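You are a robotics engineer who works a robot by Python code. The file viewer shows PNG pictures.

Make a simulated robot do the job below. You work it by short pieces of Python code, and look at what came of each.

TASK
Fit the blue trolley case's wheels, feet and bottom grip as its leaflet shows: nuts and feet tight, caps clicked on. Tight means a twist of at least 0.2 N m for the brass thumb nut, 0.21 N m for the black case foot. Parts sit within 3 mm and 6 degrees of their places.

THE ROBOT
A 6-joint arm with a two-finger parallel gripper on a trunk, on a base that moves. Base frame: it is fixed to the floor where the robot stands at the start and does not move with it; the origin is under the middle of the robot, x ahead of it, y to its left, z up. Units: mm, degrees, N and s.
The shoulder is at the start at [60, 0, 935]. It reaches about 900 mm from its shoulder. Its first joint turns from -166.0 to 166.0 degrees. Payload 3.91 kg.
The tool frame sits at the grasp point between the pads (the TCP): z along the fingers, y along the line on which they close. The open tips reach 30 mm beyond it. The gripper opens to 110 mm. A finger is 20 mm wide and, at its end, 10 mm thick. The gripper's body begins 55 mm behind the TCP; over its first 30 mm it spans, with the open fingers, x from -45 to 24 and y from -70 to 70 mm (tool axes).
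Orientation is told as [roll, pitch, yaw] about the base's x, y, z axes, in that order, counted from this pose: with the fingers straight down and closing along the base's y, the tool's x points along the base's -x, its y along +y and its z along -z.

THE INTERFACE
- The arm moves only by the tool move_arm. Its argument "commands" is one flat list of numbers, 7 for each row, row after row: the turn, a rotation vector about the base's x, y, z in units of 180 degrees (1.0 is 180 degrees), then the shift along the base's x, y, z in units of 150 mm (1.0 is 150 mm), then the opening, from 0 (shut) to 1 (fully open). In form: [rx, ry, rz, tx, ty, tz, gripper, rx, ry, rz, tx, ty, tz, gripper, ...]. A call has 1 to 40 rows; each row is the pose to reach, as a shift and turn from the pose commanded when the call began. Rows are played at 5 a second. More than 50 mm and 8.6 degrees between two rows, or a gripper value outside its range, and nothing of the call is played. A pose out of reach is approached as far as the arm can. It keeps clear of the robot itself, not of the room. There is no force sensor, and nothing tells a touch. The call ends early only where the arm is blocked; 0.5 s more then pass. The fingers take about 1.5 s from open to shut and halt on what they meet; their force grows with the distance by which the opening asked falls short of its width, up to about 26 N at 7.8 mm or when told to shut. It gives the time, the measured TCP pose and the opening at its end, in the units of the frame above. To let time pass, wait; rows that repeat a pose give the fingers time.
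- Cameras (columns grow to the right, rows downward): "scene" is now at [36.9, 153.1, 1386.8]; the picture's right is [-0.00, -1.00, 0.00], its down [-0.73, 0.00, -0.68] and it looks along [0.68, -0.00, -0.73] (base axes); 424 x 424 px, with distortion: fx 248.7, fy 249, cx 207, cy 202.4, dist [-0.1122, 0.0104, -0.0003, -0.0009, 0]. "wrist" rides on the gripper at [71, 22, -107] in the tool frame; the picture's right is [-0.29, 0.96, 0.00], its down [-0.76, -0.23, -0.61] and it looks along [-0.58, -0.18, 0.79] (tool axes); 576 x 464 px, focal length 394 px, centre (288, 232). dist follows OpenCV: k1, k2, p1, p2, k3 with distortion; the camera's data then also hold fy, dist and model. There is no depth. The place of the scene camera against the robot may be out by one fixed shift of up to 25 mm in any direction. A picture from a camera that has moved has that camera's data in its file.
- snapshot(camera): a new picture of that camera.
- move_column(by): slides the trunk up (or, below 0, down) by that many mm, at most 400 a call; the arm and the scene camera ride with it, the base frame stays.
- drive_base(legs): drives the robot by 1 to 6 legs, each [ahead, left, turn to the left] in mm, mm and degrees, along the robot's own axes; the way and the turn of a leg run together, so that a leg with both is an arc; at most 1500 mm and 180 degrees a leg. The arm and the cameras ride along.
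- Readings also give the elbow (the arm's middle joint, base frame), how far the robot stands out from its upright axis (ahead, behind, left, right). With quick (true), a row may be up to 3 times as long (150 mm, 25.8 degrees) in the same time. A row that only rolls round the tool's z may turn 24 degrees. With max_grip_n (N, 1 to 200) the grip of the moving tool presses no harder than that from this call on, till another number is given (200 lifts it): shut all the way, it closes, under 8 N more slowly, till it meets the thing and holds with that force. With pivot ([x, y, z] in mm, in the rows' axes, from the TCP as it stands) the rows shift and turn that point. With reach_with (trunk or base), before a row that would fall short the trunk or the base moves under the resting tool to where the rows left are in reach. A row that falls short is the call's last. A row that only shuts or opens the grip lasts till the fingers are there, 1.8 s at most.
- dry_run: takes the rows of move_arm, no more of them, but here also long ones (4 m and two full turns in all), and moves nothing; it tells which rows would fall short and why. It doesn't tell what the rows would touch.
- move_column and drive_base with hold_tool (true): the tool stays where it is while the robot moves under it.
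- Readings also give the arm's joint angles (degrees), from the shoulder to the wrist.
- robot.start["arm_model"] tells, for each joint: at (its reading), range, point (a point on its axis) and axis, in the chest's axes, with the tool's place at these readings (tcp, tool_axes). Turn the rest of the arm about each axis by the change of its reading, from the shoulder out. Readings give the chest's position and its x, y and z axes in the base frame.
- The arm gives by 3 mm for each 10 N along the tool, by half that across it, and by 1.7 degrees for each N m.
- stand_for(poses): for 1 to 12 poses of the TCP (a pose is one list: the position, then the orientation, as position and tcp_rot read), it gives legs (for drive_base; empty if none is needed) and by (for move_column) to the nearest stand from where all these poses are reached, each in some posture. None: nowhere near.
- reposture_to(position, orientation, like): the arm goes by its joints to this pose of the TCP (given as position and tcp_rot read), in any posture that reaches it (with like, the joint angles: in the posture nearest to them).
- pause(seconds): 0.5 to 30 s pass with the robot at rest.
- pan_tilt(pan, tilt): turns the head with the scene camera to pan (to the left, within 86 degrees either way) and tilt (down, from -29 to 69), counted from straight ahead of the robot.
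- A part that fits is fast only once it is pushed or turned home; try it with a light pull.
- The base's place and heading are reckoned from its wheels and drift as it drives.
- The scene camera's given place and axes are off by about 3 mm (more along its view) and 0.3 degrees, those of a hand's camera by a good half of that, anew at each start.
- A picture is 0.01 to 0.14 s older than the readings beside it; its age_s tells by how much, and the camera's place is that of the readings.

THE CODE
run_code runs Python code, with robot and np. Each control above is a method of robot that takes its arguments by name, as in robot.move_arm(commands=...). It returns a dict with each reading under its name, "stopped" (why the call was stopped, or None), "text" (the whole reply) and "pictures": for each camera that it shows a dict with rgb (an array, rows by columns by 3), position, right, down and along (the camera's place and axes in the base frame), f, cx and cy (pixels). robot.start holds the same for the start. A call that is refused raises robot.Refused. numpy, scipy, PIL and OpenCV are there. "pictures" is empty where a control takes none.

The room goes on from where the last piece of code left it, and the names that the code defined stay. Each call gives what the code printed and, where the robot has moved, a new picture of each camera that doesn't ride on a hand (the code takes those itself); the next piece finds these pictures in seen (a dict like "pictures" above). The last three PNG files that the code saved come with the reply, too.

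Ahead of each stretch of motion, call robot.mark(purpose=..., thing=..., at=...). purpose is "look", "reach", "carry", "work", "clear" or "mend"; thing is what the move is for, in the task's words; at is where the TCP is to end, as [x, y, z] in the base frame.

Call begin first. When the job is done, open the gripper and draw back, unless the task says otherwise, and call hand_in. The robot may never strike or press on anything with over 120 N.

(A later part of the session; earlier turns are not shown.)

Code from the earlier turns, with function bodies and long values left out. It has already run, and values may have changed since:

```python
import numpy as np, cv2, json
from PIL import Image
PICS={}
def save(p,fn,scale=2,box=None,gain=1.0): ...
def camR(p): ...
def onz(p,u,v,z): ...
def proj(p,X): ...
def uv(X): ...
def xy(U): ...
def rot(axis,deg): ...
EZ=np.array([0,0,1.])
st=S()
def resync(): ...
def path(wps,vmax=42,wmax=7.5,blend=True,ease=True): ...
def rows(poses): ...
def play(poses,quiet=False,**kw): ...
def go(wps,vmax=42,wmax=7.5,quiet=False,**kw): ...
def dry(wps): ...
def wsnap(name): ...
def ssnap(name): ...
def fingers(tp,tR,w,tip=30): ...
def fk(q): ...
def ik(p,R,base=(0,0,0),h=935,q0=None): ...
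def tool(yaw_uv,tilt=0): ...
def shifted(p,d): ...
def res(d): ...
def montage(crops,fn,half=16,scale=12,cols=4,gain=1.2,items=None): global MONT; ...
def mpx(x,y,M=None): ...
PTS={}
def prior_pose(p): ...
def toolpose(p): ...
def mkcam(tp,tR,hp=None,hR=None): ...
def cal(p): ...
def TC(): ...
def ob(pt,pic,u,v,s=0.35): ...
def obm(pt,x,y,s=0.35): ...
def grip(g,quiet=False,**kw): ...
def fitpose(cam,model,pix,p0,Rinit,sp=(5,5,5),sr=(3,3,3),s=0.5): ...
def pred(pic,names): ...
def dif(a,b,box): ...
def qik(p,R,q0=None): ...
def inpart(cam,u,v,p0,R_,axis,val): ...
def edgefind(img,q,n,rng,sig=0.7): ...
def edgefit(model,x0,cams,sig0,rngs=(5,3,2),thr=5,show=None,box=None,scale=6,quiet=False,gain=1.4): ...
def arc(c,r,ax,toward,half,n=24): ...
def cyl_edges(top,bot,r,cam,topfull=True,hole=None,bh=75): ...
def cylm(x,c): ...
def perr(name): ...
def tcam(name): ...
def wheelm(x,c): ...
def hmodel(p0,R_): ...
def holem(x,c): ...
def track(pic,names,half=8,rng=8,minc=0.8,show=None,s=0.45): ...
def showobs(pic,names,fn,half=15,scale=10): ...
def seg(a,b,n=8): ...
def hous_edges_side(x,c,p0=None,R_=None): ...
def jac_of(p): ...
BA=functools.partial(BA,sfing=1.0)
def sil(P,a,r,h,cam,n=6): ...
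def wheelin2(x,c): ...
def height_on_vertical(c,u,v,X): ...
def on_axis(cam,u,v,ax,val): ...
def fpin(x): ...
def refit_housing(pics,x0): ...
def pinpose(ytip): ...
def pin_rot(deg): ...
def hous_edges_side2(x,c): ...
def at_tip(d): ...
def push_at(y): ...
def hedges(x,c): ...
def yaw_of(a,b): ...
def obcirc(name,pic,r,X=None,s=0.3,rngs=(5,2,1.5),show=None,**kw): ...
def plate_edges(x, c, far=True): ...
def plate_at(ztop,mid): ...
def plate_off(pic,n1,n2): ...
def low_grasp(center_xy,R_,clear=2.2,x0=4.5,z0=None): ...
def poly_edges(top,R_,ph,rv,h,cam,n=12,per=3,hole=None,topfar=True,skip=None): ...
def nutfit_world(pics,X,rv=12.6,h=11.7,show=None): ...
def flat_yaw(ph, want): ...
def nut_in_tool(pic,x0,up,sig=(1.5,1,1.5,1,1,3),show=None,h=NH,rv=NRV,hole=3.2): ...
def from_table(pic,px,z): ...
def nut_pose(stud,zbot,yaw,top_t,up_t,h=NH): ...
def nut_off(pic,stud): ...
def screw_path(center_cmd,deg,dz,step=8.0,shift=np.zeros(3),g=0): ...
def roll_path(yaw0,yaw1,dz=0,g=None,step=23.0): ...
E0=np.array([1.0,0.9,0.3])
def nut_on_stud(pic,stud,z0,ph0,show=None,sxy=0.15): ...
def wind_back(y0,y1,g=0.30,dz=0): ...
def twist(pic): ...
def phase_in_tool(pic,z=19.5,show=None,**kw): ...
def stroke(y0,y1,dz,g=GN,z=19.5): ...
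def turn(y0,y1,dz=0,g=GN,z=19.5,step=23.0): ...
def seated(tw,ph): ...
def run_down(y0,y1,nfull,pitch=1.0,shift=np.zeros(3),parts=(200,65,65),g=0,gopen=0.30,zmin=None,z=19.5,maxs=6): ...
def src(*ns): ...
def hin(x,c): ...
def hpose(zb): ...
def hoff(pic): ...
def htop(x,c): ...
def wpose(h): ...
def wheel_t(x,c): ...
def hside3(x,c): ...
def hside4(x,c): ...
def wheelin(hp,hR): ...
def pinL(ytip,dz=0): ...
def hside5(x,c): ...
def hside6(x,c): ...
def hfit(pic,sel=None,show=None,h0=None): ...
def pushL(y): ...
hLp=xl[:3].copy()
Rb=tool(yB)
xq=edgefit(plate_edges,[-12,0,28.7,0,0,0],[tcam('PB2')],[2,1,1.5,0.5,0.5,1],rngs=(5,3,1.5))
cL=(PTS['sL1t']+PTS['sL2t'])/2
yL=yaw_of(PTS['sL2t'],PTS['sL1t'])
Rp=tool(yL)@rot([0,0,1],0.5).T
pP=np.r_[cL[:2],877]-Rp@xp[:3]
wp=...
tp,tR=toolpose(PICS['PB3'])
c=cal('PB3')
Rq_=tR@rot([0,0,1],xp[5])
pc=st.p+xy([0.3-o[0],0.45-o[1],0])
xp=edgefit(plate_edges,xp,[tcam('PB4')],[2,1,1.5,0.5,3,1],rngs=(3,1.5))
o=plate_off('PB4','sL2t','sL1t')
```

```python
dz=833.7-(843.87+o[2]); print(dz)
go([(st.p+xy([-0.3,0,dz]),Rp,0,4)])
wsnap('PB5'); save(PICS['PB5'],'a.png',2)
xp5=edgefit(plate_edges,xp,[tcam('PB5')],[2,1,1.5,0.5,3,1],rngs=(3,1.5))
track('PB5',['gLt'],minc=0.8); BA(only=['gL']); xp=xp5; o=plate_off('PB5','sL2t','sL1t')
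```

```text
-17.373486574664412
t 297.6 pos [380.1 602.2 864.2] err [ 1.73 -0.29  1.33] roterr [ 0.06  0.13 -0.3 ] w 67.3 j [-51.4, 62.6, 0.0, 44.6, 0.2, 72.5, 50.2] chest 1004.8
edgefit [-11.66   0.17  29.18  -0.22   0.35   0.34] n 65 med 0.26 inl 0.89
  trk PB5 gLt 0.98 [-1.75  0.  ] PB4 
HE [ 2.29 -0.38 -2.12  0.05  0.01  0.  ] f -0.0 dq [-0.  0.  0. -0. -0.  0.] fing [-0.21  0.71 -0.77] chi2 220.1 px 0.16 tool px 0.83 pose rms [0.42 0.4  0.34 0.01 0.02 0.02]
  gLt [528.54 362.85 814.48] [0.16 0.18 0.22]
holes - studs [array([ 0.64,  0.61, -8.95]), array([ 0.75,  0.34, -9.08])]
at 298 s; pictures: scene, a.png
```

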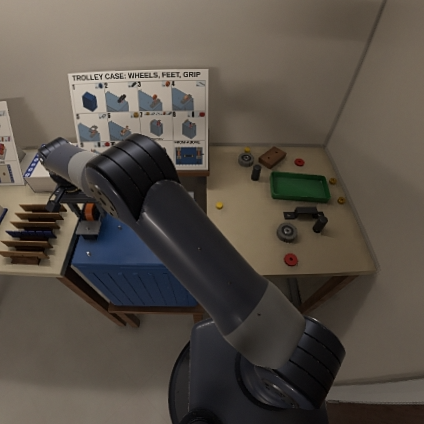

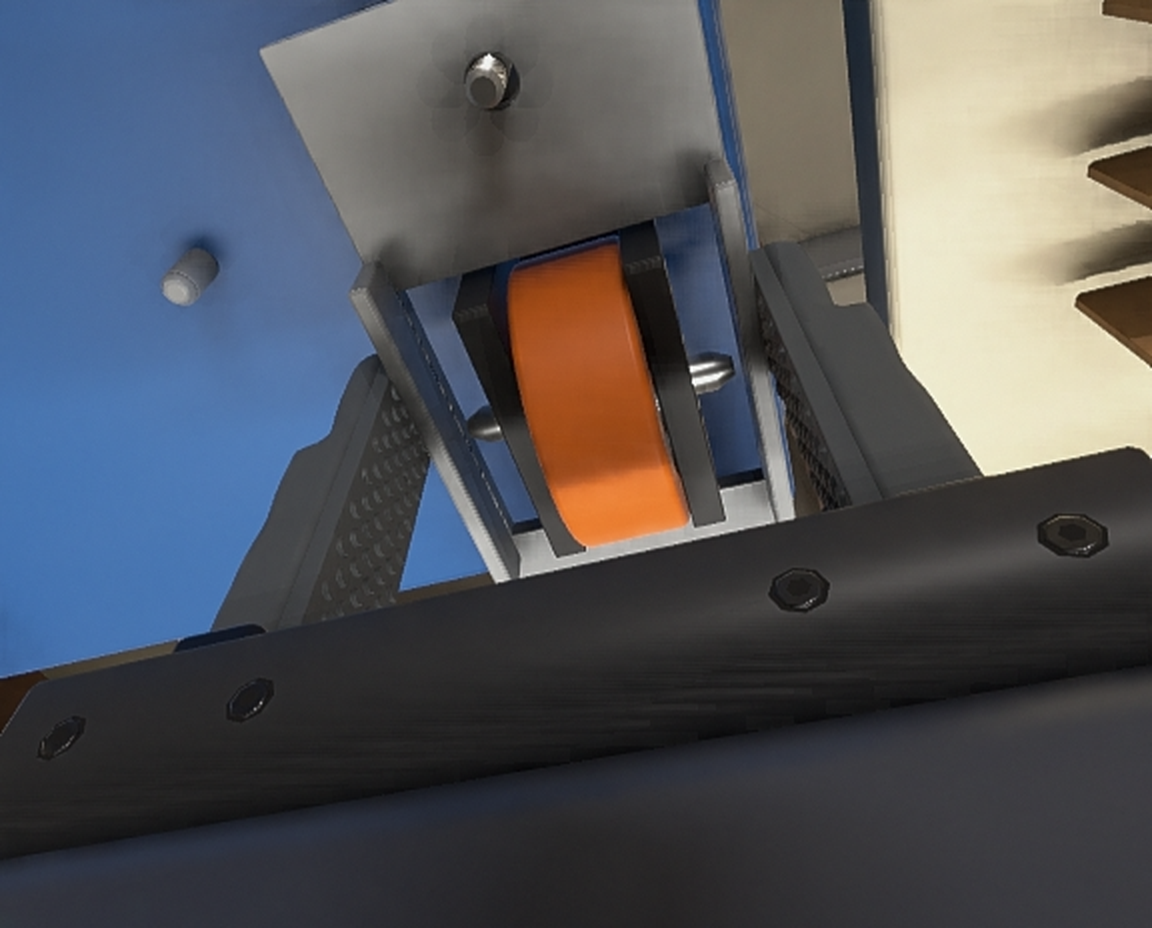

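```python
pl=xy([548,425,925])
robot.mark(purpose='clear',thing='retaining plate (left)',at=pl.tolist())
grip(0.72,quiet=True)
go([(st.p+[0,0,42],Rp,0.73,22),(pl,tool(0),0.73)])
wsnap('PB6'); save(PICS['PB6'],'a.png',2)
def ytilt(R):
    z=uv(R[:,2]); y=uv(R[:,1]); yaw=np.degrees(np.arctan2(y[1],y[0]))-90; return round((yaw+180)%360-180,1),round(np.degrees(np.arccos(-R[2,2])),1)
for n in PICS:
    if n[0] in 'NT': print(n,uv(PICS[n]['cp']).round(1),ytilt(PICS[n]['cR']),PICS[n]['gw'],PICS[n]['j'][6])
for n in PICS:
    if n[0]=='s': continue
    c=cal(n)
    for m in('n3','n4'):
        q=proj(c,PTS[m])[0]; d=np.linalg.norm(c['position']-PTS[m])
        if 15<q[0]<560 and 15<q[1]<340-q[0]*0.2 and (PTS[m]-c['position'])@c['along']>0: print(m,n,q.round(),round(d))
```

```text
t 299.5 pos [381.  581.2 924.6] err [ 1.22  0.94 -0.4 ] roterr [ 0.19  0.07 -0.  ] w 79.3 j [-50.5, 55.0, 0.0, 48.3, 0.2, 76.4, 50.3] chest 1004.7
N1 [ 805.1 -329.8  856.3] (np.float64(-78.0), np.float64(20.0)) 40.9 63.7
N2 [ 806.5 -346.   813.7] (np.float64(-73.0), np.float64(20.0)) 24.1 58.0
N3 [504.9 170.9 890.5] (np.float64(70.0), np.float64(19.6)) 0.0 -65.4
N4 [ 700. -210.  965.] (np.float64(-35.0), np.float64(8.0)) 77.3 19.1
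N5 [ 803.6 -331.9  844.2] (np.float64(-76.4), np.float64(15.0)) 38.2 58.8
N6 [ 806.5 -340.9  812.7] (np.float64(-75.5), np.float64(15.0)) 23.9 57.3
N7 [ 806.5 -340.9  818.7] (np.float64(-75.5), np.float64(15.0)) 23.9 57.2
N8 [ 781.5 -300.9  877.7] (np.float64(-68.0), np.float64(15.0)) 23.9 52.5
N9 [504.8 170.8 890.6] (np.float64(70.0), np.float64(14.5)) 23.9 -56.2
N10 [503.  170.1 872.7] (np.float64(70.0), np.float64(14.5)) 23.9 -57.8
N11 [503.  170.1 869.2] (np.float64(70.0), np.float64(14.5)) 23.9 -57.8
N12 [507.4 179.9 869.5] (np.float64(-110.0), np.float64(14.5)) 23.9 151.5
code161:8: RuntimeWarning: invalid value encountered in arccos
  z=uv(R[:,2]); y=uv(R[:,1]); yaw=np.degrees(np.arctan2(y[1],y[0]))-90; return round((yaw+180)%360-180,1),round(np.degrees(np.arccos(-R[2,2])),1)
N13 [505.5 175.2 869.9] (np.float64(-170.0), np.float64(nan)) 33.1 -157.8
N14 [505.5 175.2 867.9] (np.float64(-135.0), np.float64(0.0)) 24.1 167.8
N15 [505.5 175.2 867.9] (np.float64(-165.0), np.float64(0.0)) 32.9 -162.5
T101 [505.5 175.2 867.1] (np.float64(-135.5), np.float64(0.0)) 24.3 168.3
T102 [505.5 175.2 866.1] (np.float64(-135.5), np.float64(0.0)) 24.3 168.1
N16 [505.5 175.2 866.1] (np.float64(-165.5), np.float64(0.0)) 33.1 -162.0
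T103 [505.5 175.2 865.9] (np.float64(35.0), np.float64(0.0)) 24.3 -2.8
T104 [505.5 175.2 865.7] (np.float64(-50.0), np.float64(0.0)) 24.3 82.7
T105 [505.5 175.2 865.5] (np.float64(-135.5), np.float64(0.0)) 24.9 167.9
T106 [505.5 175.2 865.5] (np.float64(-60.5), np.float64(0.0)) 23.9 92.4
T107 [505.5 175.2 865.5] (np.float64(-66.5), np.float64(0.0)) 24.1 97.6
T108 [505.5 175.2 865.5] (np.float64(-80.5), np.float64(nan)) 24.4 112.2
N20 [ 877.6 -246.7  842.2] (np.float64(-2.2), np.float64(23.0)) 38.4 -18.6
N21 [ 890.  -247.   812.5] (np.float64(-0.9), np.float64(23.0)) 24.0 -19.8
N22 [ 884.  -247.   834.5] (np.float64(-0.9), np.float64(23.0)) 24.0 -20.0
N23 [630.5 168.7 892.9] (np.float64(95.0), np.float64(22.9)) 24.0 -95.5
N24 [631.3 170.2 880.3] (np.float64(95.0), np.float64(22.9)) 24.0 -96.2
N25 [631.3 169.5 870.5] (np.float64(95.0), np.float64(22.9)) 24.0 -97.0
N26 [632.6 185.4 869. ] (np.float64(-107.0), np.float64(22.9)) 24.0 143.0
N27 [629.7 177.  868.8] (np.float64(-167.0), np.float64(0.0)) 33.0 -168.2
T109 [630.5 177.5 867.6] (np.float64(-136.7), np.float64(0.0)) 24.0 162.1
T110 [630.5 177.5 866.7] (np.float64(-136.7), np.float64(0.0)) 23.9 161.8
T111 [630.5 177.5 865.8] (np.float64(-136.7), np.float64(0.0)) 24.2 161.8
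T112 [630.5 177.5 865.4] (np.float64(-6.7), np.float64(0.0)) 23.7 31.6
T113 [630.5 177.5 865.4] (np.float64(-71.7), np.float64(0.0)) 24.2 95.8
Traceback (most recent call last):
  File "code161", line 13, in <module>
    c=cal(n)
  File "code19", line 22, in cal
    c=mkcam(*toolpose(p)); c['rgb']=p['rgb']; return c
             ~~~~~~~~^^^
  File "code19", line 15, in toolpose
    return prior_pose(p)
  File "code19", line 10, in prior_pose
    R=Rot.from_matrix([p['tR'],R2]).mean().as_matrix()
                       ~^^^^^^
KeyError: 'tR'
at 299 s; pictures: scene, a.png
```

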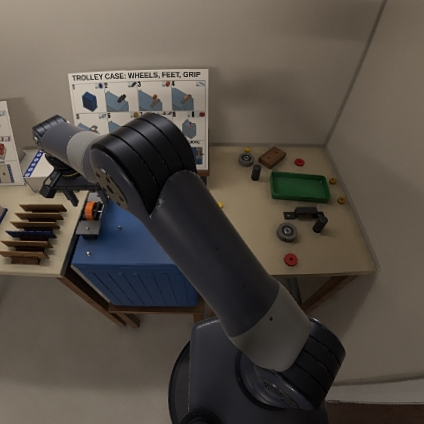

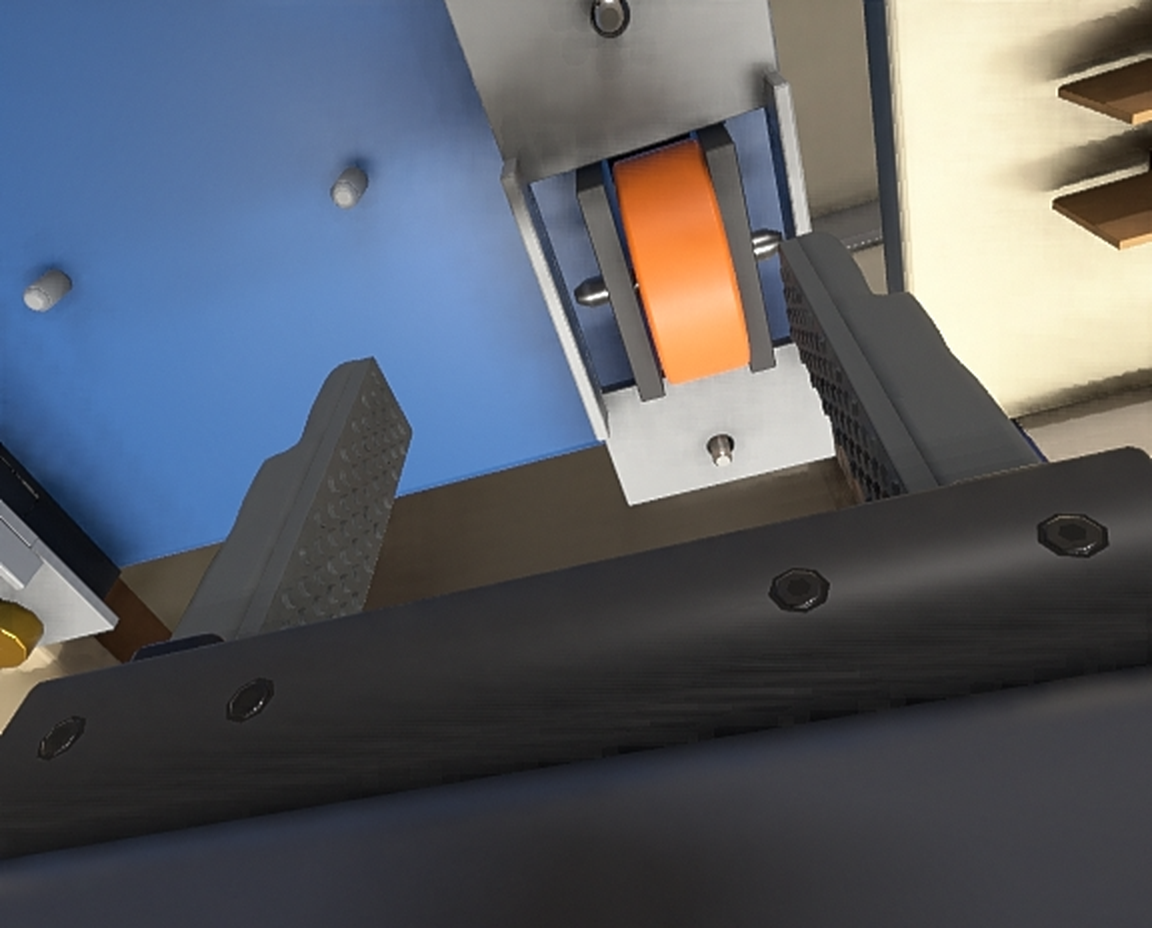

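```python
track('PB6',['gLt','gRt','sL1t','sL2t'],minc=0.75); BA(only=['sL'])
for n in PICS:
    if n[0]=='s' or 'tR' not in PICS[n]: continue
    c=cal(n)
    for m in('n3','n4'):
        q=proj(c,PTS[m])[0]; d=np.linalg.norm(c['position']-PTS[m])
        if 15<q[0]<560 and 15<q[1]<340-q[0]*0.2 and (PTS[m]-c['position'])@camR(c)[:,2]>0: print(m,n,q.round(),round(d))
Image.fromarray(np.vstack([np.hstack([PICS[n]['rgb'][:360] for n in r]) for r in(('W1','W2','W3'),('N1','N5','N8'))])).save('a.png')
```

```text
trk PB6 gLt 0.96 [ 1.5 -1. ] HA8 
  trk PB6 gRt 0.99 [ 1.75 -0.75] HA8 
  trk PB6 sL1t 0.54 [5.25 7.  ] HA3 REJ
  trk PB6 sL2t 0.76 [ 2.25 -1.75] HA8 
HE [ 2.3  -0.37 -2.1   0.05  0.01  0.01] f -0.0 dq [-0. -0.  0. -0. -0.  0.] fing [-0.21  0.72 -0.75] chi2 225.0 px 0.16 tool px 0.82 pose rms [0.42 0.41 0.34 0.01 0.02 0.02]
  sL2t [503.41 445.65 843.79] [0.16 0.19 0.24]
  sL1t [627.44 447.15 843.89] [0.17 0.25 0.24]
n3 W1 [474. 211.] 381
n4 W1 [368. 220.] 356
n4 W2 [449. 111.] 239
n4 W3 [502. 158.] 187
n3 A1 [ 24. 207.] 373
n3 N1 [161. 166.] 211
n3 N2 [129. 209.] 168
n3 N4 [216. 208.] 367
n4 N4 [117. 159.] 353
n3 N5 [167. 187.] 200
n3 N6 [141. 224.] 175
n3 N7 [143. 211.] 178
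n3 N8 [209. 173.] 240
n4 N8 [ 44. 172.] 264
at 299 s; pictures: a.png
```

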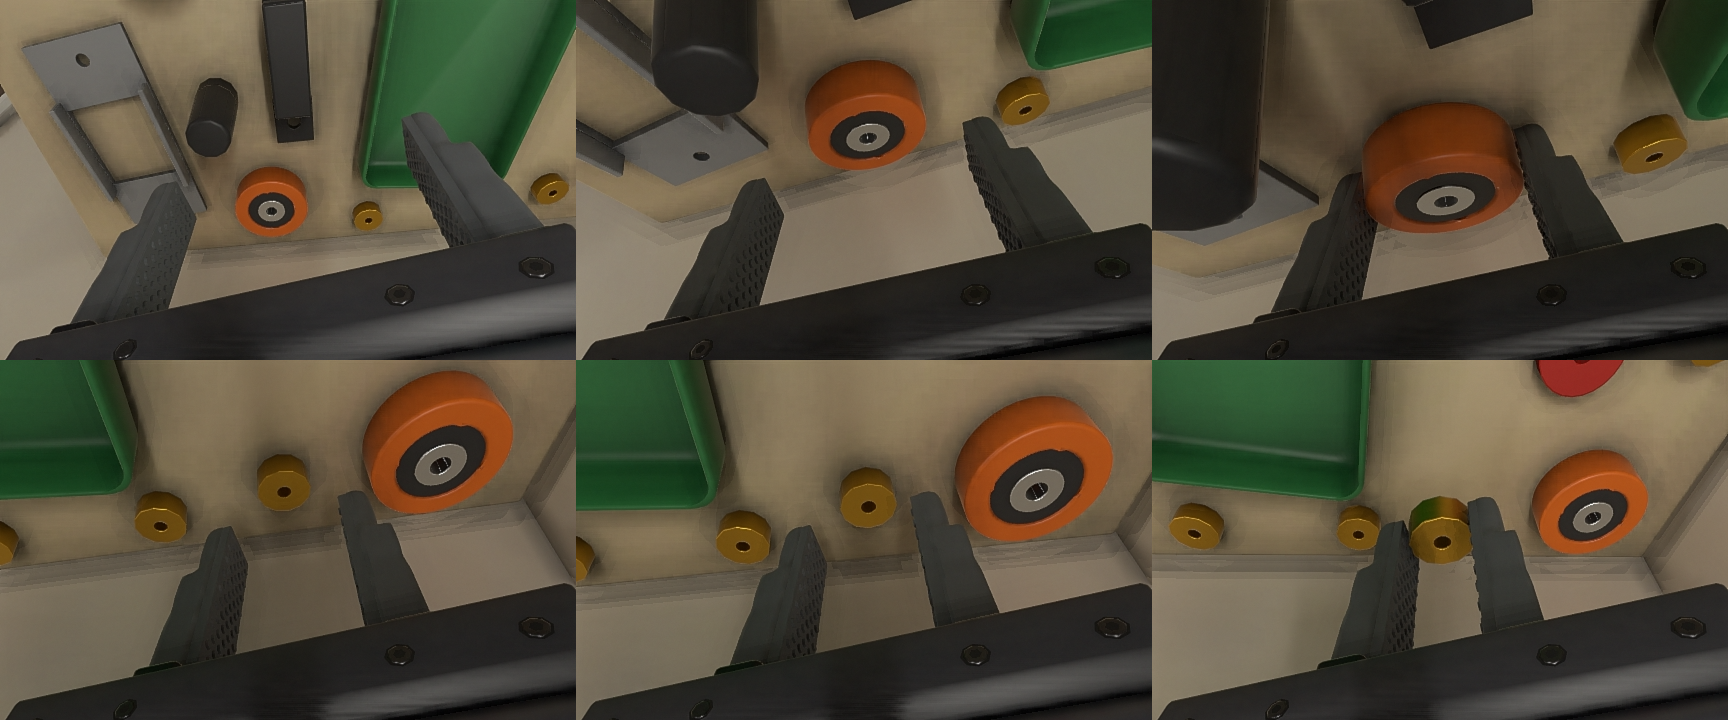

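```python
x3=nutfit_world(['N5','N7','N6'],PTS['n3'],rv=12.8,h=11.6,show='a.png')
x4=nutfit_world(['W2','W3'],PTS['n4'],rv=12.8,h=11.6,show='b.png')
for x in(x3,x4): print(uv(x[:3]),x[3],flat_yaw(x[3],-90))
def body_vmin(p,R,w=57):
    return min(uv(p+R@[x,y,z])[1] for x in(-45,24) for y in(-w,w) for z in(-55,-85))
for x in(x3,x4):
    for tl in(15,20,25,28):
        R_=tool(flat_yaw(x[3],-90),tl); p_=low_grasp(x[:3],R_,clear=0.9,x0=3); print(tl,uv(p_),round(body_vmin(p_,R_),1),round(body_vmin(p_,R_,70),1),qik(p_,R_)[2])
print('N6',body_vmin(PICS['N6']['cp'],PICS['N6']['cR']),'N2',body_vmin(PICS['N2']['cp'],PICS['N2']['cR']))
c=cal('N8'); print([uv(onz(c,u,v,780)).round(1) for u,v in((100,194),(300,196),(480,197))])
```

```text
edgefit [ 824.12 -100.4   791.71   16.94   12.72   11.51] n 153 med 0.48 inl 0.69
edgefit [ 737.61 -131.75  791.62   -8.58   12.62   11.52] n 102 med 0.13 inl 0.95
[ 746.53 -363.23  791.71] 16.938800065623095 -77.0611999343769
[ 654.53 -364.71  791.62] -8.579324337727634 -102.57932433772763
15 [ 745.44 -358.49  812.4 ] -399.7 -402.7 628
20 [ 744.86 -355.98  812.44] -391.6 -394.5 616
25 [ 744.3  -353.53  812.24] -383.4 -386.3 604
28 [ 743.97 -352.09  812.01] -378.4 -381.3 598
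15 [ 655.59 -359.96  812.4 ] -400.9 -403.7 569
20 [ 656.15 -357.45  812.44] -392.8 -395.6 564
25 [ 656.7  -354.99  812.24] -384.5 -387.4 560
28 [ 657.02 -353.55  812.01] -379.5 -382.4 558
N6 -383.48060464692446 N2 -385.15437859484047
[array([ 674.8, -394.4,  780. ]), array([ 805.5, -393.4,  780. ]), array([ 936.6, -391.5,  780. ])]
at 299 s; pictures: b.png
```

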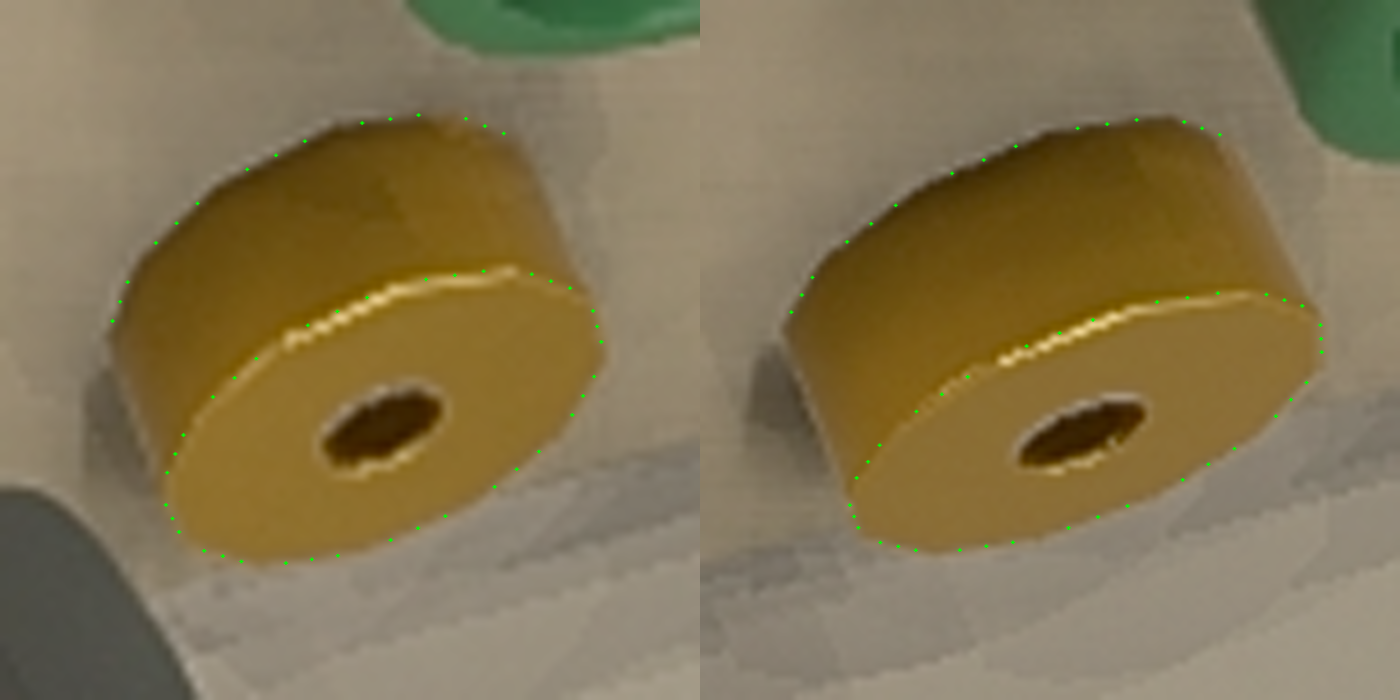

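```python
yn=flat_yaw(x4[3],-90); Rnu=tool(yn,25); pn=low_grasp(x4[:3],Rnu,clear=0.9,x0=3)
robot.mark(purpose='reach',thing='brass thumb nut (left, near)',at=pn.tolist())
wp=[(xy([575,250,932]),tool(-25,3),0.55),(xy([630,-30,935]),tool(-65,12),0.4),(xy([668,-280,900]),tool(yn+3,24),0.35),(pn-Rnu[:,2]*35-E0,Rnu,0.35,25)]
dry(wp); go(wp)
wsnap('NB1'); save(PICS['NB1'],'a.png',2)
obcirc('n4','NB1',3.2); BA(only=['n4'])
x4=nutfit_world(['W3','NB1'],PTS['n4'],rv=12.8,h=11.6,show='b.png'); print(uv(x4[:3]),flat_yaw(x4[3],-100),perr('NB1'))
```

```text
22 every row is in reach
t 304.9 pos [ 733.3 -107.8  843.8] err [-0.54  0.25  0.13] roterr [0.19 0.11 0.04] w 38.9 j [22.6, 55.9, 0.0, 65.9, -29.5, 57.2, 95.6] chest 1004.4
  circ n4 NB1 r 3.16 dpx [-0.1   1.87]
HE [ 2.32 -0.36 -2.13  0.06  0.01  0.01] f -0.0 dq [-0. -0.  0. -0. -0.  0.] fing [-0.21  0.72 -0.76] chi2 227.2 px 0.16 tool px 0.81 pose rms [0.41 0.41 0.34 0.01 0.02 0.02]
  n4 [ 654.65 -365.2   791.77] [0.27 0.4  0.33]
edgefit [ 737.9  -132.18  791.44   20.6    12.65   11.56] n 102 med 0.16 inl 0.95
[ 654.66 -365.21  791.44] -103.39526418955117 [-0.93  1.92  0.26]
at 305 s; pictures: scene, a.png, b.png
```

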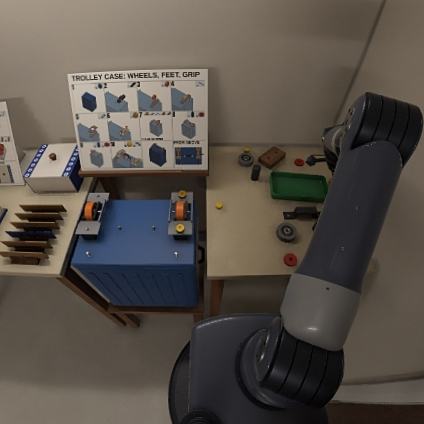

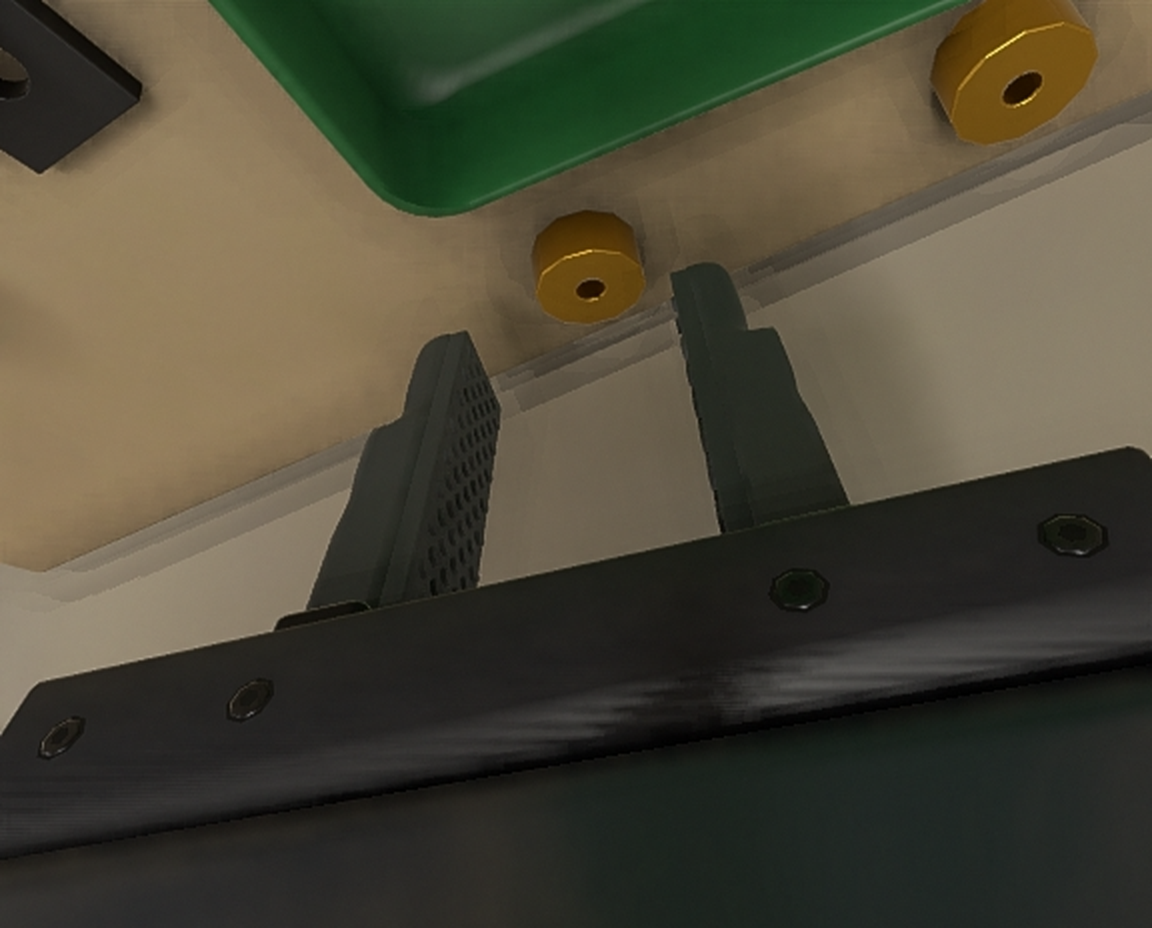

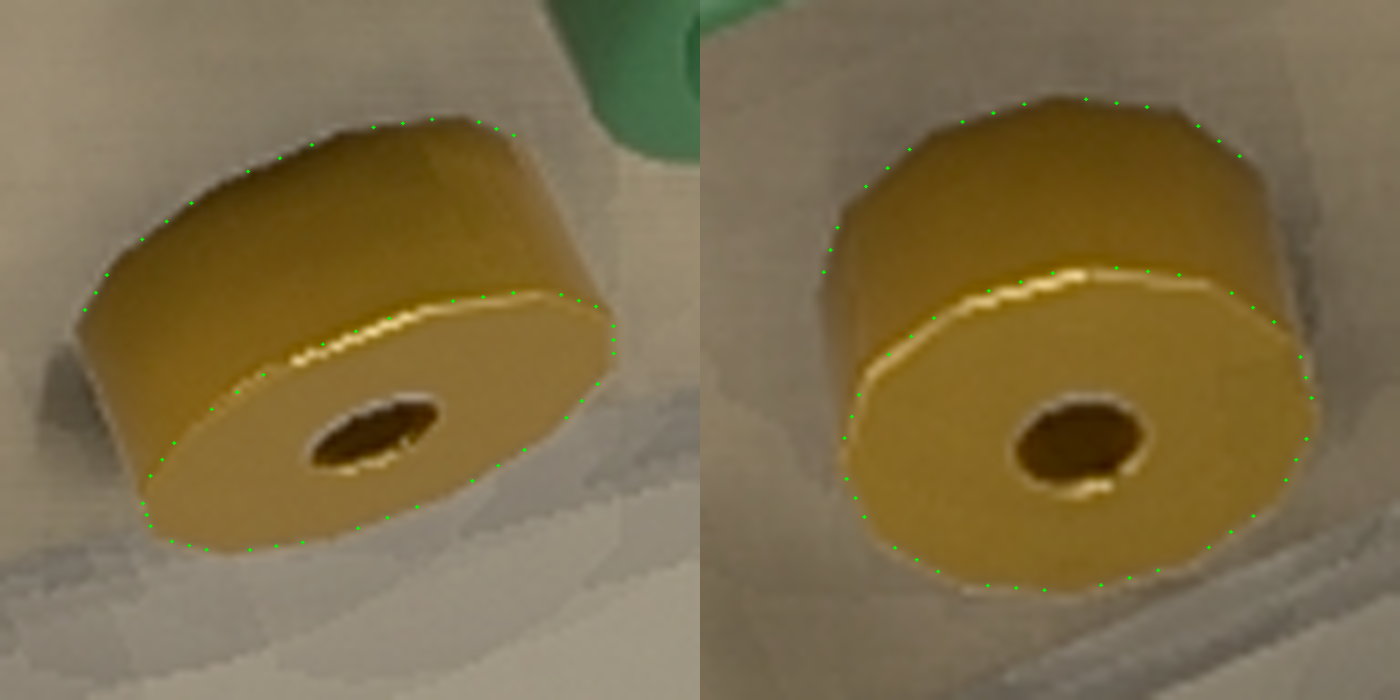

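```python
obcirc('n3','NB1',3.2); ob('grip_c','NB1',40/2,173/2,0.6); BA(only=['n3','grip'])
x3=nutfit_world(['NB1'],PTS['n3'],rv=12.8,h=11.6,show='b.png'); print(uv(x3[:3]),flat_yaw(x3[3],-90))
yn=flat_yaw(x4[3],-100); Rnu=tool(yn,25); pn=low_grasp(x4[:3],Rnu,clear=0.9,x0=3); e=perr('NB1')
go([(pn-e-Rnu[:,2]*10,Rnu,0.31,12),(pn-e,Rnu,0.30,5)])
play([(st.p,st.R,0)]*3)
wsnap('NB2'); save(PICS['NB2'],'a.png',4,(200,110,380,260))
```

```text
circ n3 NB1 r 3.24 dpx [-0.5   0.91]
HE [ 2.33 -0.36 -2.15  0.06  0.01  0.  ] f -0.0 dq [-0. -0.  0. -0. -0.  0.] fing [-0.21  0.73 -0.76] chi2 229.4 px 0.16 tool px 0.8 pose rms [0.41 0.42 0.35 0.01 0.02 0.02]
  grip_c [ 582.14 -284.56  784.8 ] [0.24 0.36 0.46]
  n3 [ 746.11 -363.46  791.65] [0.23 0.33 0.32]
edgefit [ 823.54 -100.46  791.63   -5.46   12.86   11.31] n 42 med 0.22 inl 0.93
[ 745.96 -363.1   791.63] -99.45591253326674
t 306.6 pos [ 740.5 -122.9  811.9] err [ 2.7   1.34 -0.08] roterr [ 0.01 -0.09 -0.06] w 32.4 j [24.1, 60.1, 0.0, 63.9, -30.5, 54.9, 96.7] chest 1004.4
t 307.6 pos [ 740.3 -123.1  812.2] err [2.5  1.14 0.22] roterr [-0.  0. -0.] w 24.2 j [24.1, 60.1, 0.0, 63.8, -30.5, 55.0, 96.6] chest 1004.4
at 308 s; pictures: scene, b.png, a.png
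```

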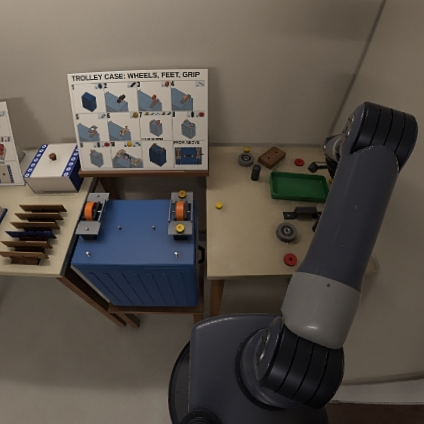

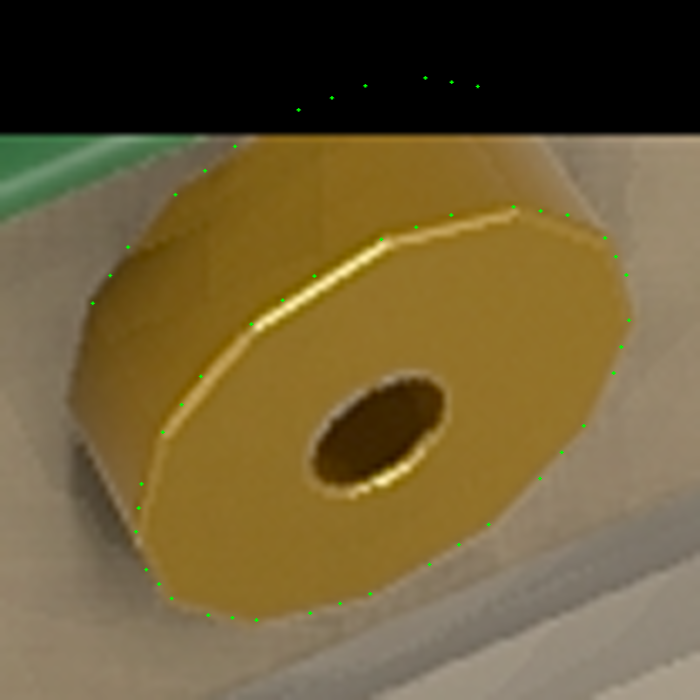

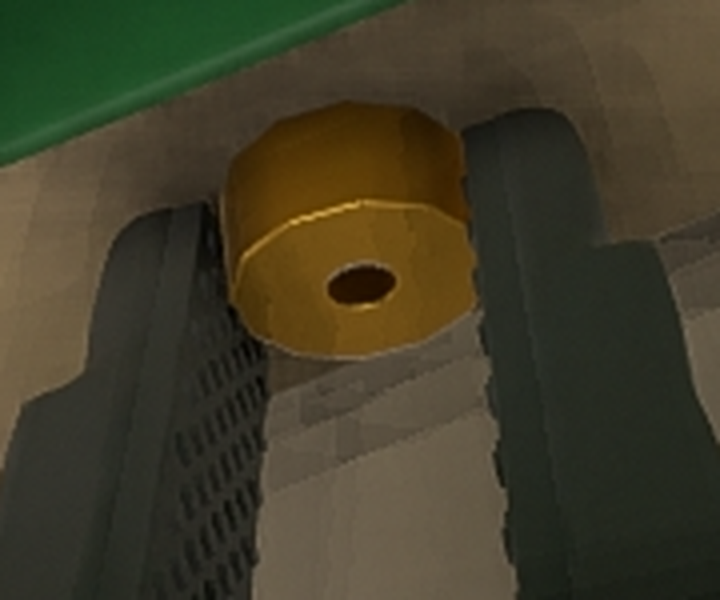

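```python
t0,up0=from_table('NB2',(200+362/4,110+285/4),791.6); print(t0,up0)
xn0,nup0=nut_in_tool('NB2',[*t0,0,0,0],up0,sig=(1,1,1,0.3,0.3,3))
robot.mark(purpose='carry',thing='brass thumb nut (left, near)',at=xy([503,440,870]).tolist())
go([(st.p+[0,0,6],Rnu,0,3.5),(st.p+[0,0,24]+xy([2,8,0]),Rnu,0,10)])
wsnap('NB3')
xnt,nup=nut_in_tool('NB3',[*xn0[:3],0,0,xn0[5]],nup0,sig=(1.5,1,1.5,3,1,3),show='a.png'); print(dif('NB2','NB3',(265,160,315,195)))
```

```text
[ 0.39  0.33 22.05] [-0.42  0.   -0.91]
edgefit [ 0.09  0.05 22.65  0.04  0.26 -0.5 ] n 76 med 0.28 inl 0.93
t 308.9 pos [ 737.1 -115.7  836. ] err [0.02 0.32 0.02] roterr [ 0.01 -0.09  0.04] w 24.2 j [23.4, 57.4, 0.0, 64.5, -29.7, 57.0, 96.0] chest 1004.4
edgefit [-0.88 -0.27 24.61 -0.12 -0.13  0.12] n 76 med 0.28 inl 0.91
(array([0.03, 0.08], dtype=float32), 0.987)
at 309 s; pictures: scene, a.png
```

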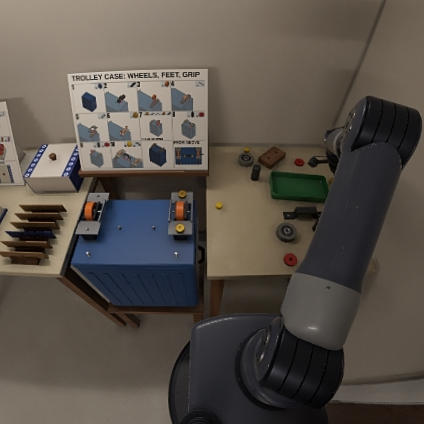

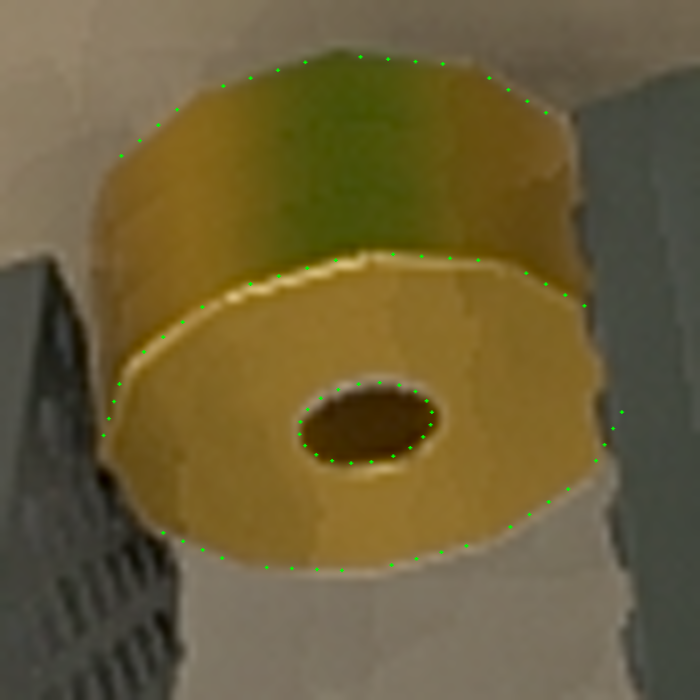

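```python
xnt=np.r_[0.3,0.2,22.2,0,0,0]; nup=up0.copy()
sN=PTS['sL2t']; Y0=130
ph_,Rh_=nut_pose(sN,sN[2]+16,Y0,xnt[:3],nup); print(uv(ph_),qik(ph_,Rh_))
wp=[(xy([660,-290,890]),tool(-95,25),0,28),(xy([610,-80,935]),tool(-30,20),0),(xy([545,200,935]),tool(55,20),0),(xy([512,400,920]),tool(120,24),0),(ph_-E0+[0,0,10],Rh_,0,25),(ph_-E0,Rh_,0,10)]
ps=path(wp,wmax=8.0); print(len(ps)); print(robot.dry_run(commands=rows(ps[::2]+[ps[-1]]))['text'])
play(ps)
wsnap('NB4'); save(PICS['NB4'],'a.png',2)
montage(pred('NB4',['sL2t','fLt','gLt']),'b.png',half=16,scale=12,cols=3)
print(dif('NB3','NB4',(265,160,315,195)))
```

```text
[509.4  438.79 891.65] (array([-46.,  54.,  60.,  27.,  66., -95.]), np.float64(0.0), 578)
34
every row is in reach
t 316.7 pos [338.5 580.5 892. ] err [0.71 0.67 0.65] roterr [-0.04  0.11  0.14] w 0.1 j [-46.1, 54.1, 0.0, 59.7, 27.5, 66.0, -95.6] chest 1003.5
Traceback (most recent call last):
  File "code167", line 9, in <module>
    montage(pred('NB4',['sL2t','fLt','gLt']),'b.png',half=16,scale=12,cols=3)
    ~~~~~~~^^^^^^^^^^^^^^^^^^^^^^^^^^^^^^^^^^^^^^^^^^^^^^^^^^^^^^^^^^^^^^^^^^
  File "code17", line 9, in montage
    im=cv2.resize(im,None,fx=scale,fy=scale,interpolation=cv2.INTER_CUBIC)
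cv2.error: OpenCV(4.12.0) /io/opencv/modules/imgproc/src/resize.cpp:4208: error: (-215:Assertion failed) !ssize.empty() in function 'resize'
at 317 s; pictures: scene, a.png
```

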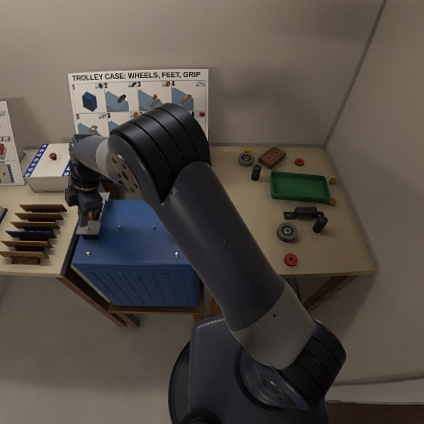

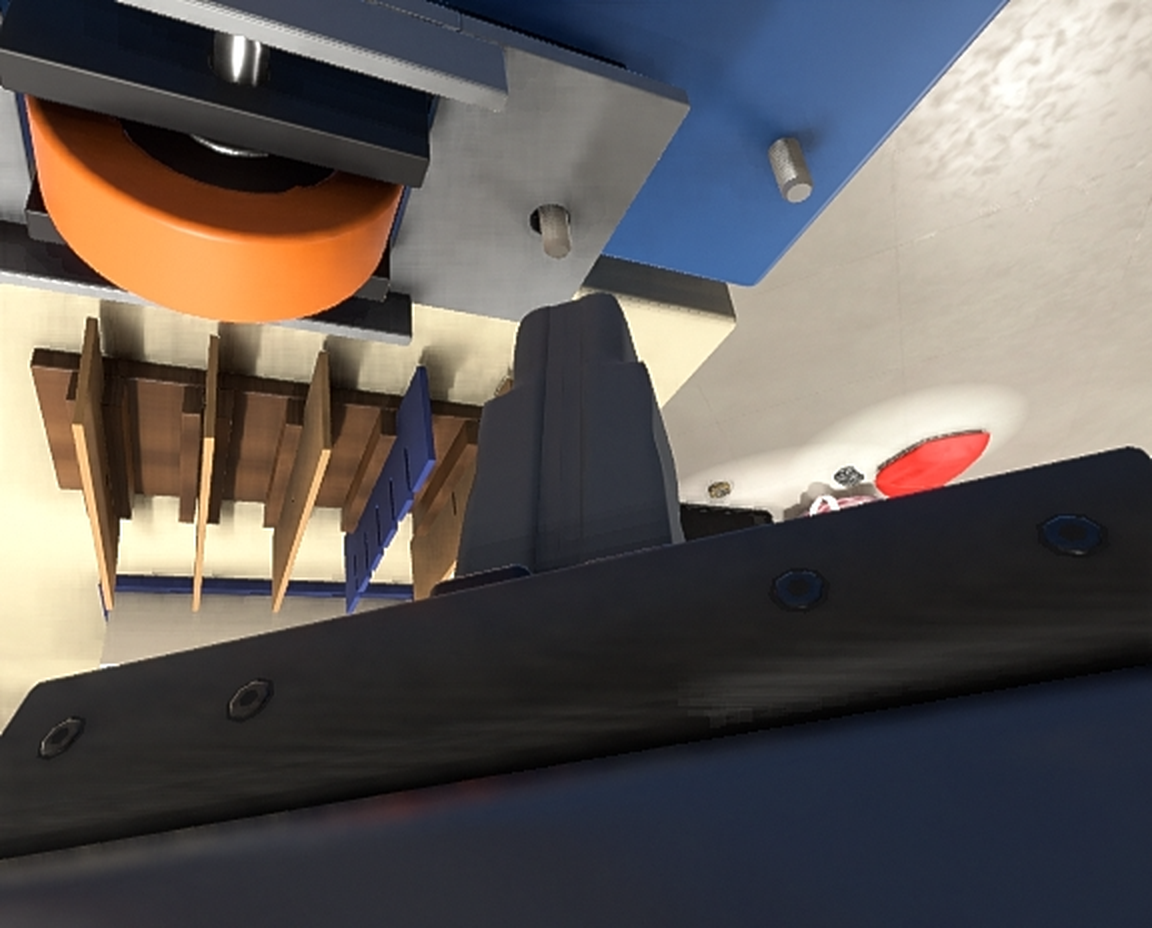

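```python
ssnap('s7')
A_=PICS['s5']['rgb'][150:240,270:370]; B_=PICS['s7']['rgb'][150:240,270:370]
Image.fromarray(np.hstack([A_,B_])).resize((1600,720),Image.LANCZOS).save('a.png')
c=cal('s7'); print(uv(onz(c,332.5,201.5,786)),uv(onz(cal('s5'),341.5,200.5,786)))
for p_ in ps[:8]: print(uv(p_[0]).round(1),ytilt(p_[1]),p_[2])
print(st.last['text'][:1500])
```

```text
[ 647.83 -325.88  786.  ] [ 652.15 -360.5   786.  ]
[ 659.3 -339.5  845.2] (np.float64(-102.0), np.float64(25.0)) 0.0
[ 659.6 -319.   863.7] (np.float64(-99.1), np.float64(25.0)) 0.0
[ 659.9 -298.6  882.2] (np.float64(-96.2), np.float64(25.0)) 0.0
[ 656.5 -275.3  893.2] (np.float64(-90.4), np.float64(24.7)) 0.0
[ 650.4 -249.9  898.6] (np.float64(-82.6), np.float64(24.1)) 0.0
[ 644.4 -224.5  904. ] (np.float64(-74.7), np.float64(23.5)) 0.0
[ 638.4 -199.1  909.5] (np.float64(-66.9), np.float64(22.9)) 0.0
[ 632.3 -173.7  914.9] (np.float64(-59.0), np.float64(22.2)) 0.0
time_s: 316.7
position: [338.5, 580.5, 892.0]
tcp_rot: [0.1, -25.1, 149.1]
gripper_width: 0.1
joint angles: [-46.1, 54.1, 0.0, 59.7, 27.5, 66.0, -95.6]
elbow: [286.8, 265.9, 1240.9]
joints allow a turn about the tool's z of: [260.0, -70.0]
trunk travel left (down, up): [-445.0, 145.0]
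robot x, y, heading: [108.4, -3.1, 18.9]
stands out: [519.0, 296.0, 515.0, 296.0]
chest position: [113.9, -3.2, 1003.5]
chest axes: [[0.9464, 0.3229, -0.0007], [-0.3229, 0.9464, -0.0015], [0.0002, 0.0016, 1.0]]
head pan, tilt: [0.1, 51.9]
at 317 s; pictures: a.png
```

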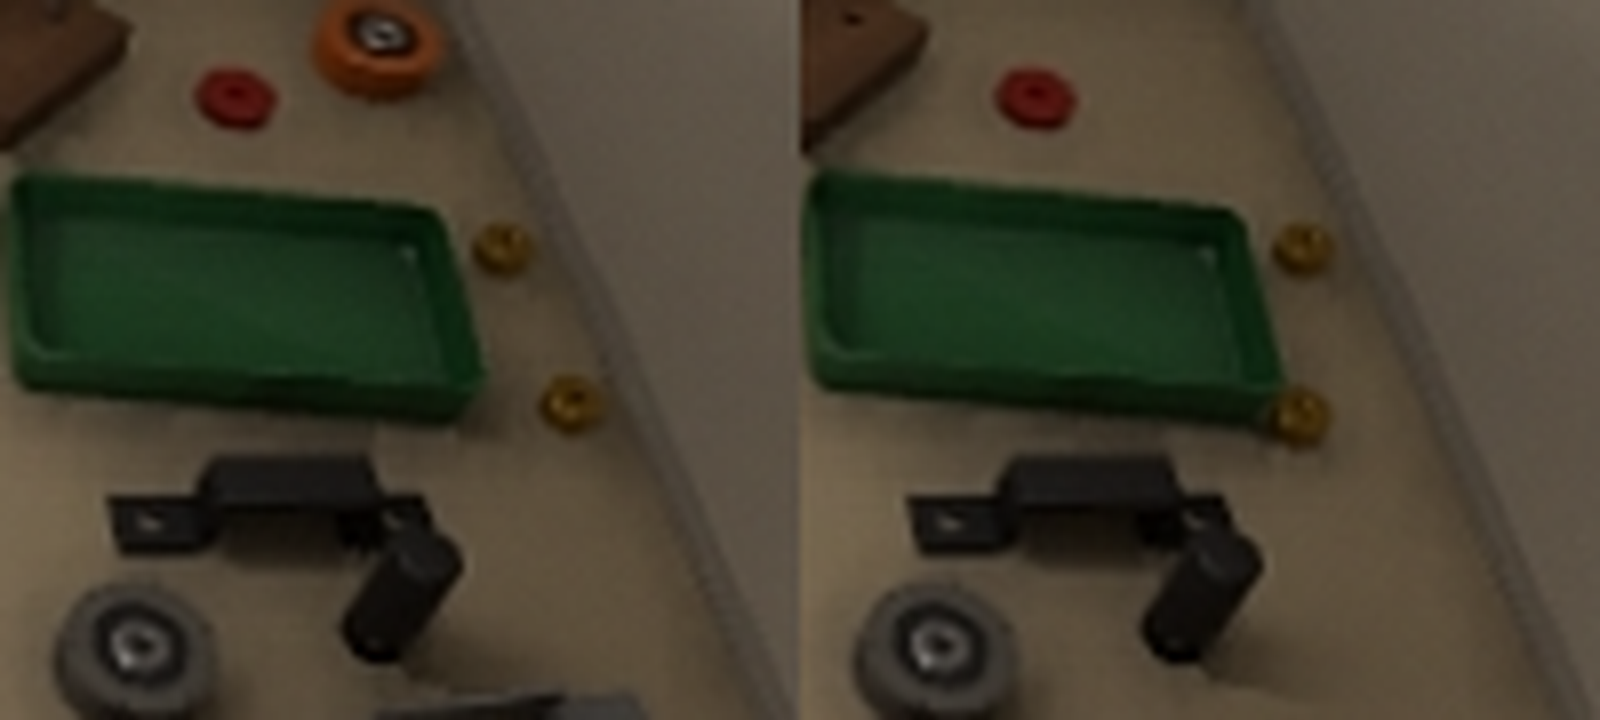

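```python
def rrect_corner(x,c,z=None):
    # x: corner u,v (of the sharp corner), z, radius, yaw
    R_=rot(EZ,19+x[4]); C=xy([x[0],x[1],x[2]]); r=x[3]
    t=np.radians(np.linspace(180,270,14)); A_=np.stack([r+r*np.cos(t),r+r*np.sin(t),0*t],1)
    return [C+A_@R_.T,C+seg(np.array([r,0,0]),np.array([r+60,0,0]),14)@R_.T]
for z in(800,805,810):
    print(z,[uv(onz(cal('NB1'),u/2,v/2,z)).round(1).tolist() for u,v in((380,195),(435,216),(480,208),(700,116),(940,12))])
    print('  W2',[uv(onz(cal('W2'),u-576,v,z)).round(1).tolist() for u,v in((1024,58),(1040,69),(1100,58),(1148,47))])
xt=edgefit(rrect_corner,[642,-322,805,10,0],[cal(n) for n in('NB1','W2','N8')],[10,10,10,5,5],rngs=(12,8,4,2),show='a.png')
c=cal('s7'); d=uv(PTS['n4'])-uv(onz(cal('s5'),270+574/8,150+399/8,791.6)); print(d, uv(onz(c,270+(1302-800)/8,150+412/8,791.6))+d)
```

```text
800 [[638.4, -311.9, 800.0], [643.4, -321.3, 800.0], [651.3, -324.3, 800.0], [693.1, -328.4, 800.0], [731.6, -331.4, 800.0]]
  W2 [[645.8, -315.6, 800.0], [653.7, -325.3, 800.0], [679.8, -329.5, 800.0], [699.9, -331.4, 800.0]]
805 [[641.3, -308.5, 805.0], [646.1, -317.4, 805.0], [653.6, -320.3, 805.0], [693.5, -324.1, 805.0], [730.4, -327.1, 805.0]]
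  W2 [[643.6, -309.9, 805.0], [651.3, -319.2, 805.0], [676.3, -323.2, 805.0], [695.6, -325.0, 805.0]]
810 [[644.2, -305.0, 810.0], [648.8, -313.5, 810.0], [656.0, -316.3, 810.0], [694.0, -319.9, 810.0], [729.1, -322.7, 810.0]]
  W2 [[641.5, -304.1, 810.0], [648.8, -313.1, 810.0], [672.7, -316.9, 810.0], [691.2, -318.6, 810.0]]
edgefit [ 641.91 -315.74  808.79   12.22   -5.47] n 64 med 0.2 inl 0.78
[ 4.26 -6.85  0.12] [ 647.68 -329.9   791.72]
at 317 s; pictures: none, as the robot has not moved
```

```python
PTS['n4b']=xy([647.7,-329.9,791.6])
Rnu=tool(-110,8); pn=low_grasp(PTS['n4b'],Rnu,clear=0.8,x0=3); print(round(body_vmin(pn,Rnu),1))
robot.mark(purpose='mend',thing='brass thumb nut (left, near)',at=pn.tolist())
wp=[(xy([514,410,925]),tool(120,22),0.1,28),(xy([550,190,938]),tool(45,12),0.25),(xy([610,-90,935]),tool(-45,8),0.33),(xy([652,-300,900]),tool(-103,8),0.35),(pn-Rnu[:,2]*45-E0,Rnu,0.35,22)]
ps=path(wp,wmax=8.2); print(len(ps)); print(robot.dry_run(commands=rows(ps[::2]+[ps[-1]]))['text'])
play(ps)
wsnap('NB5'); save(PICS['NB5'],'a.png',2); save(PICS['NB5'],'b.png',7,(230,70,350,190))
```

```text
-382.9
33
every row is in reach
t 324.4 pos [720.2 -92.5 856. ] err [ 1.25  1.99 -0.09] roterr [-0.2  -0.2   0.33] w 37.3 j [27.1, 53.2, 0.0, 65.3, -9.3, 60.6, 87.0] chest 1005.0
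at 324 s; pictures: scene, a.png, b.png
```

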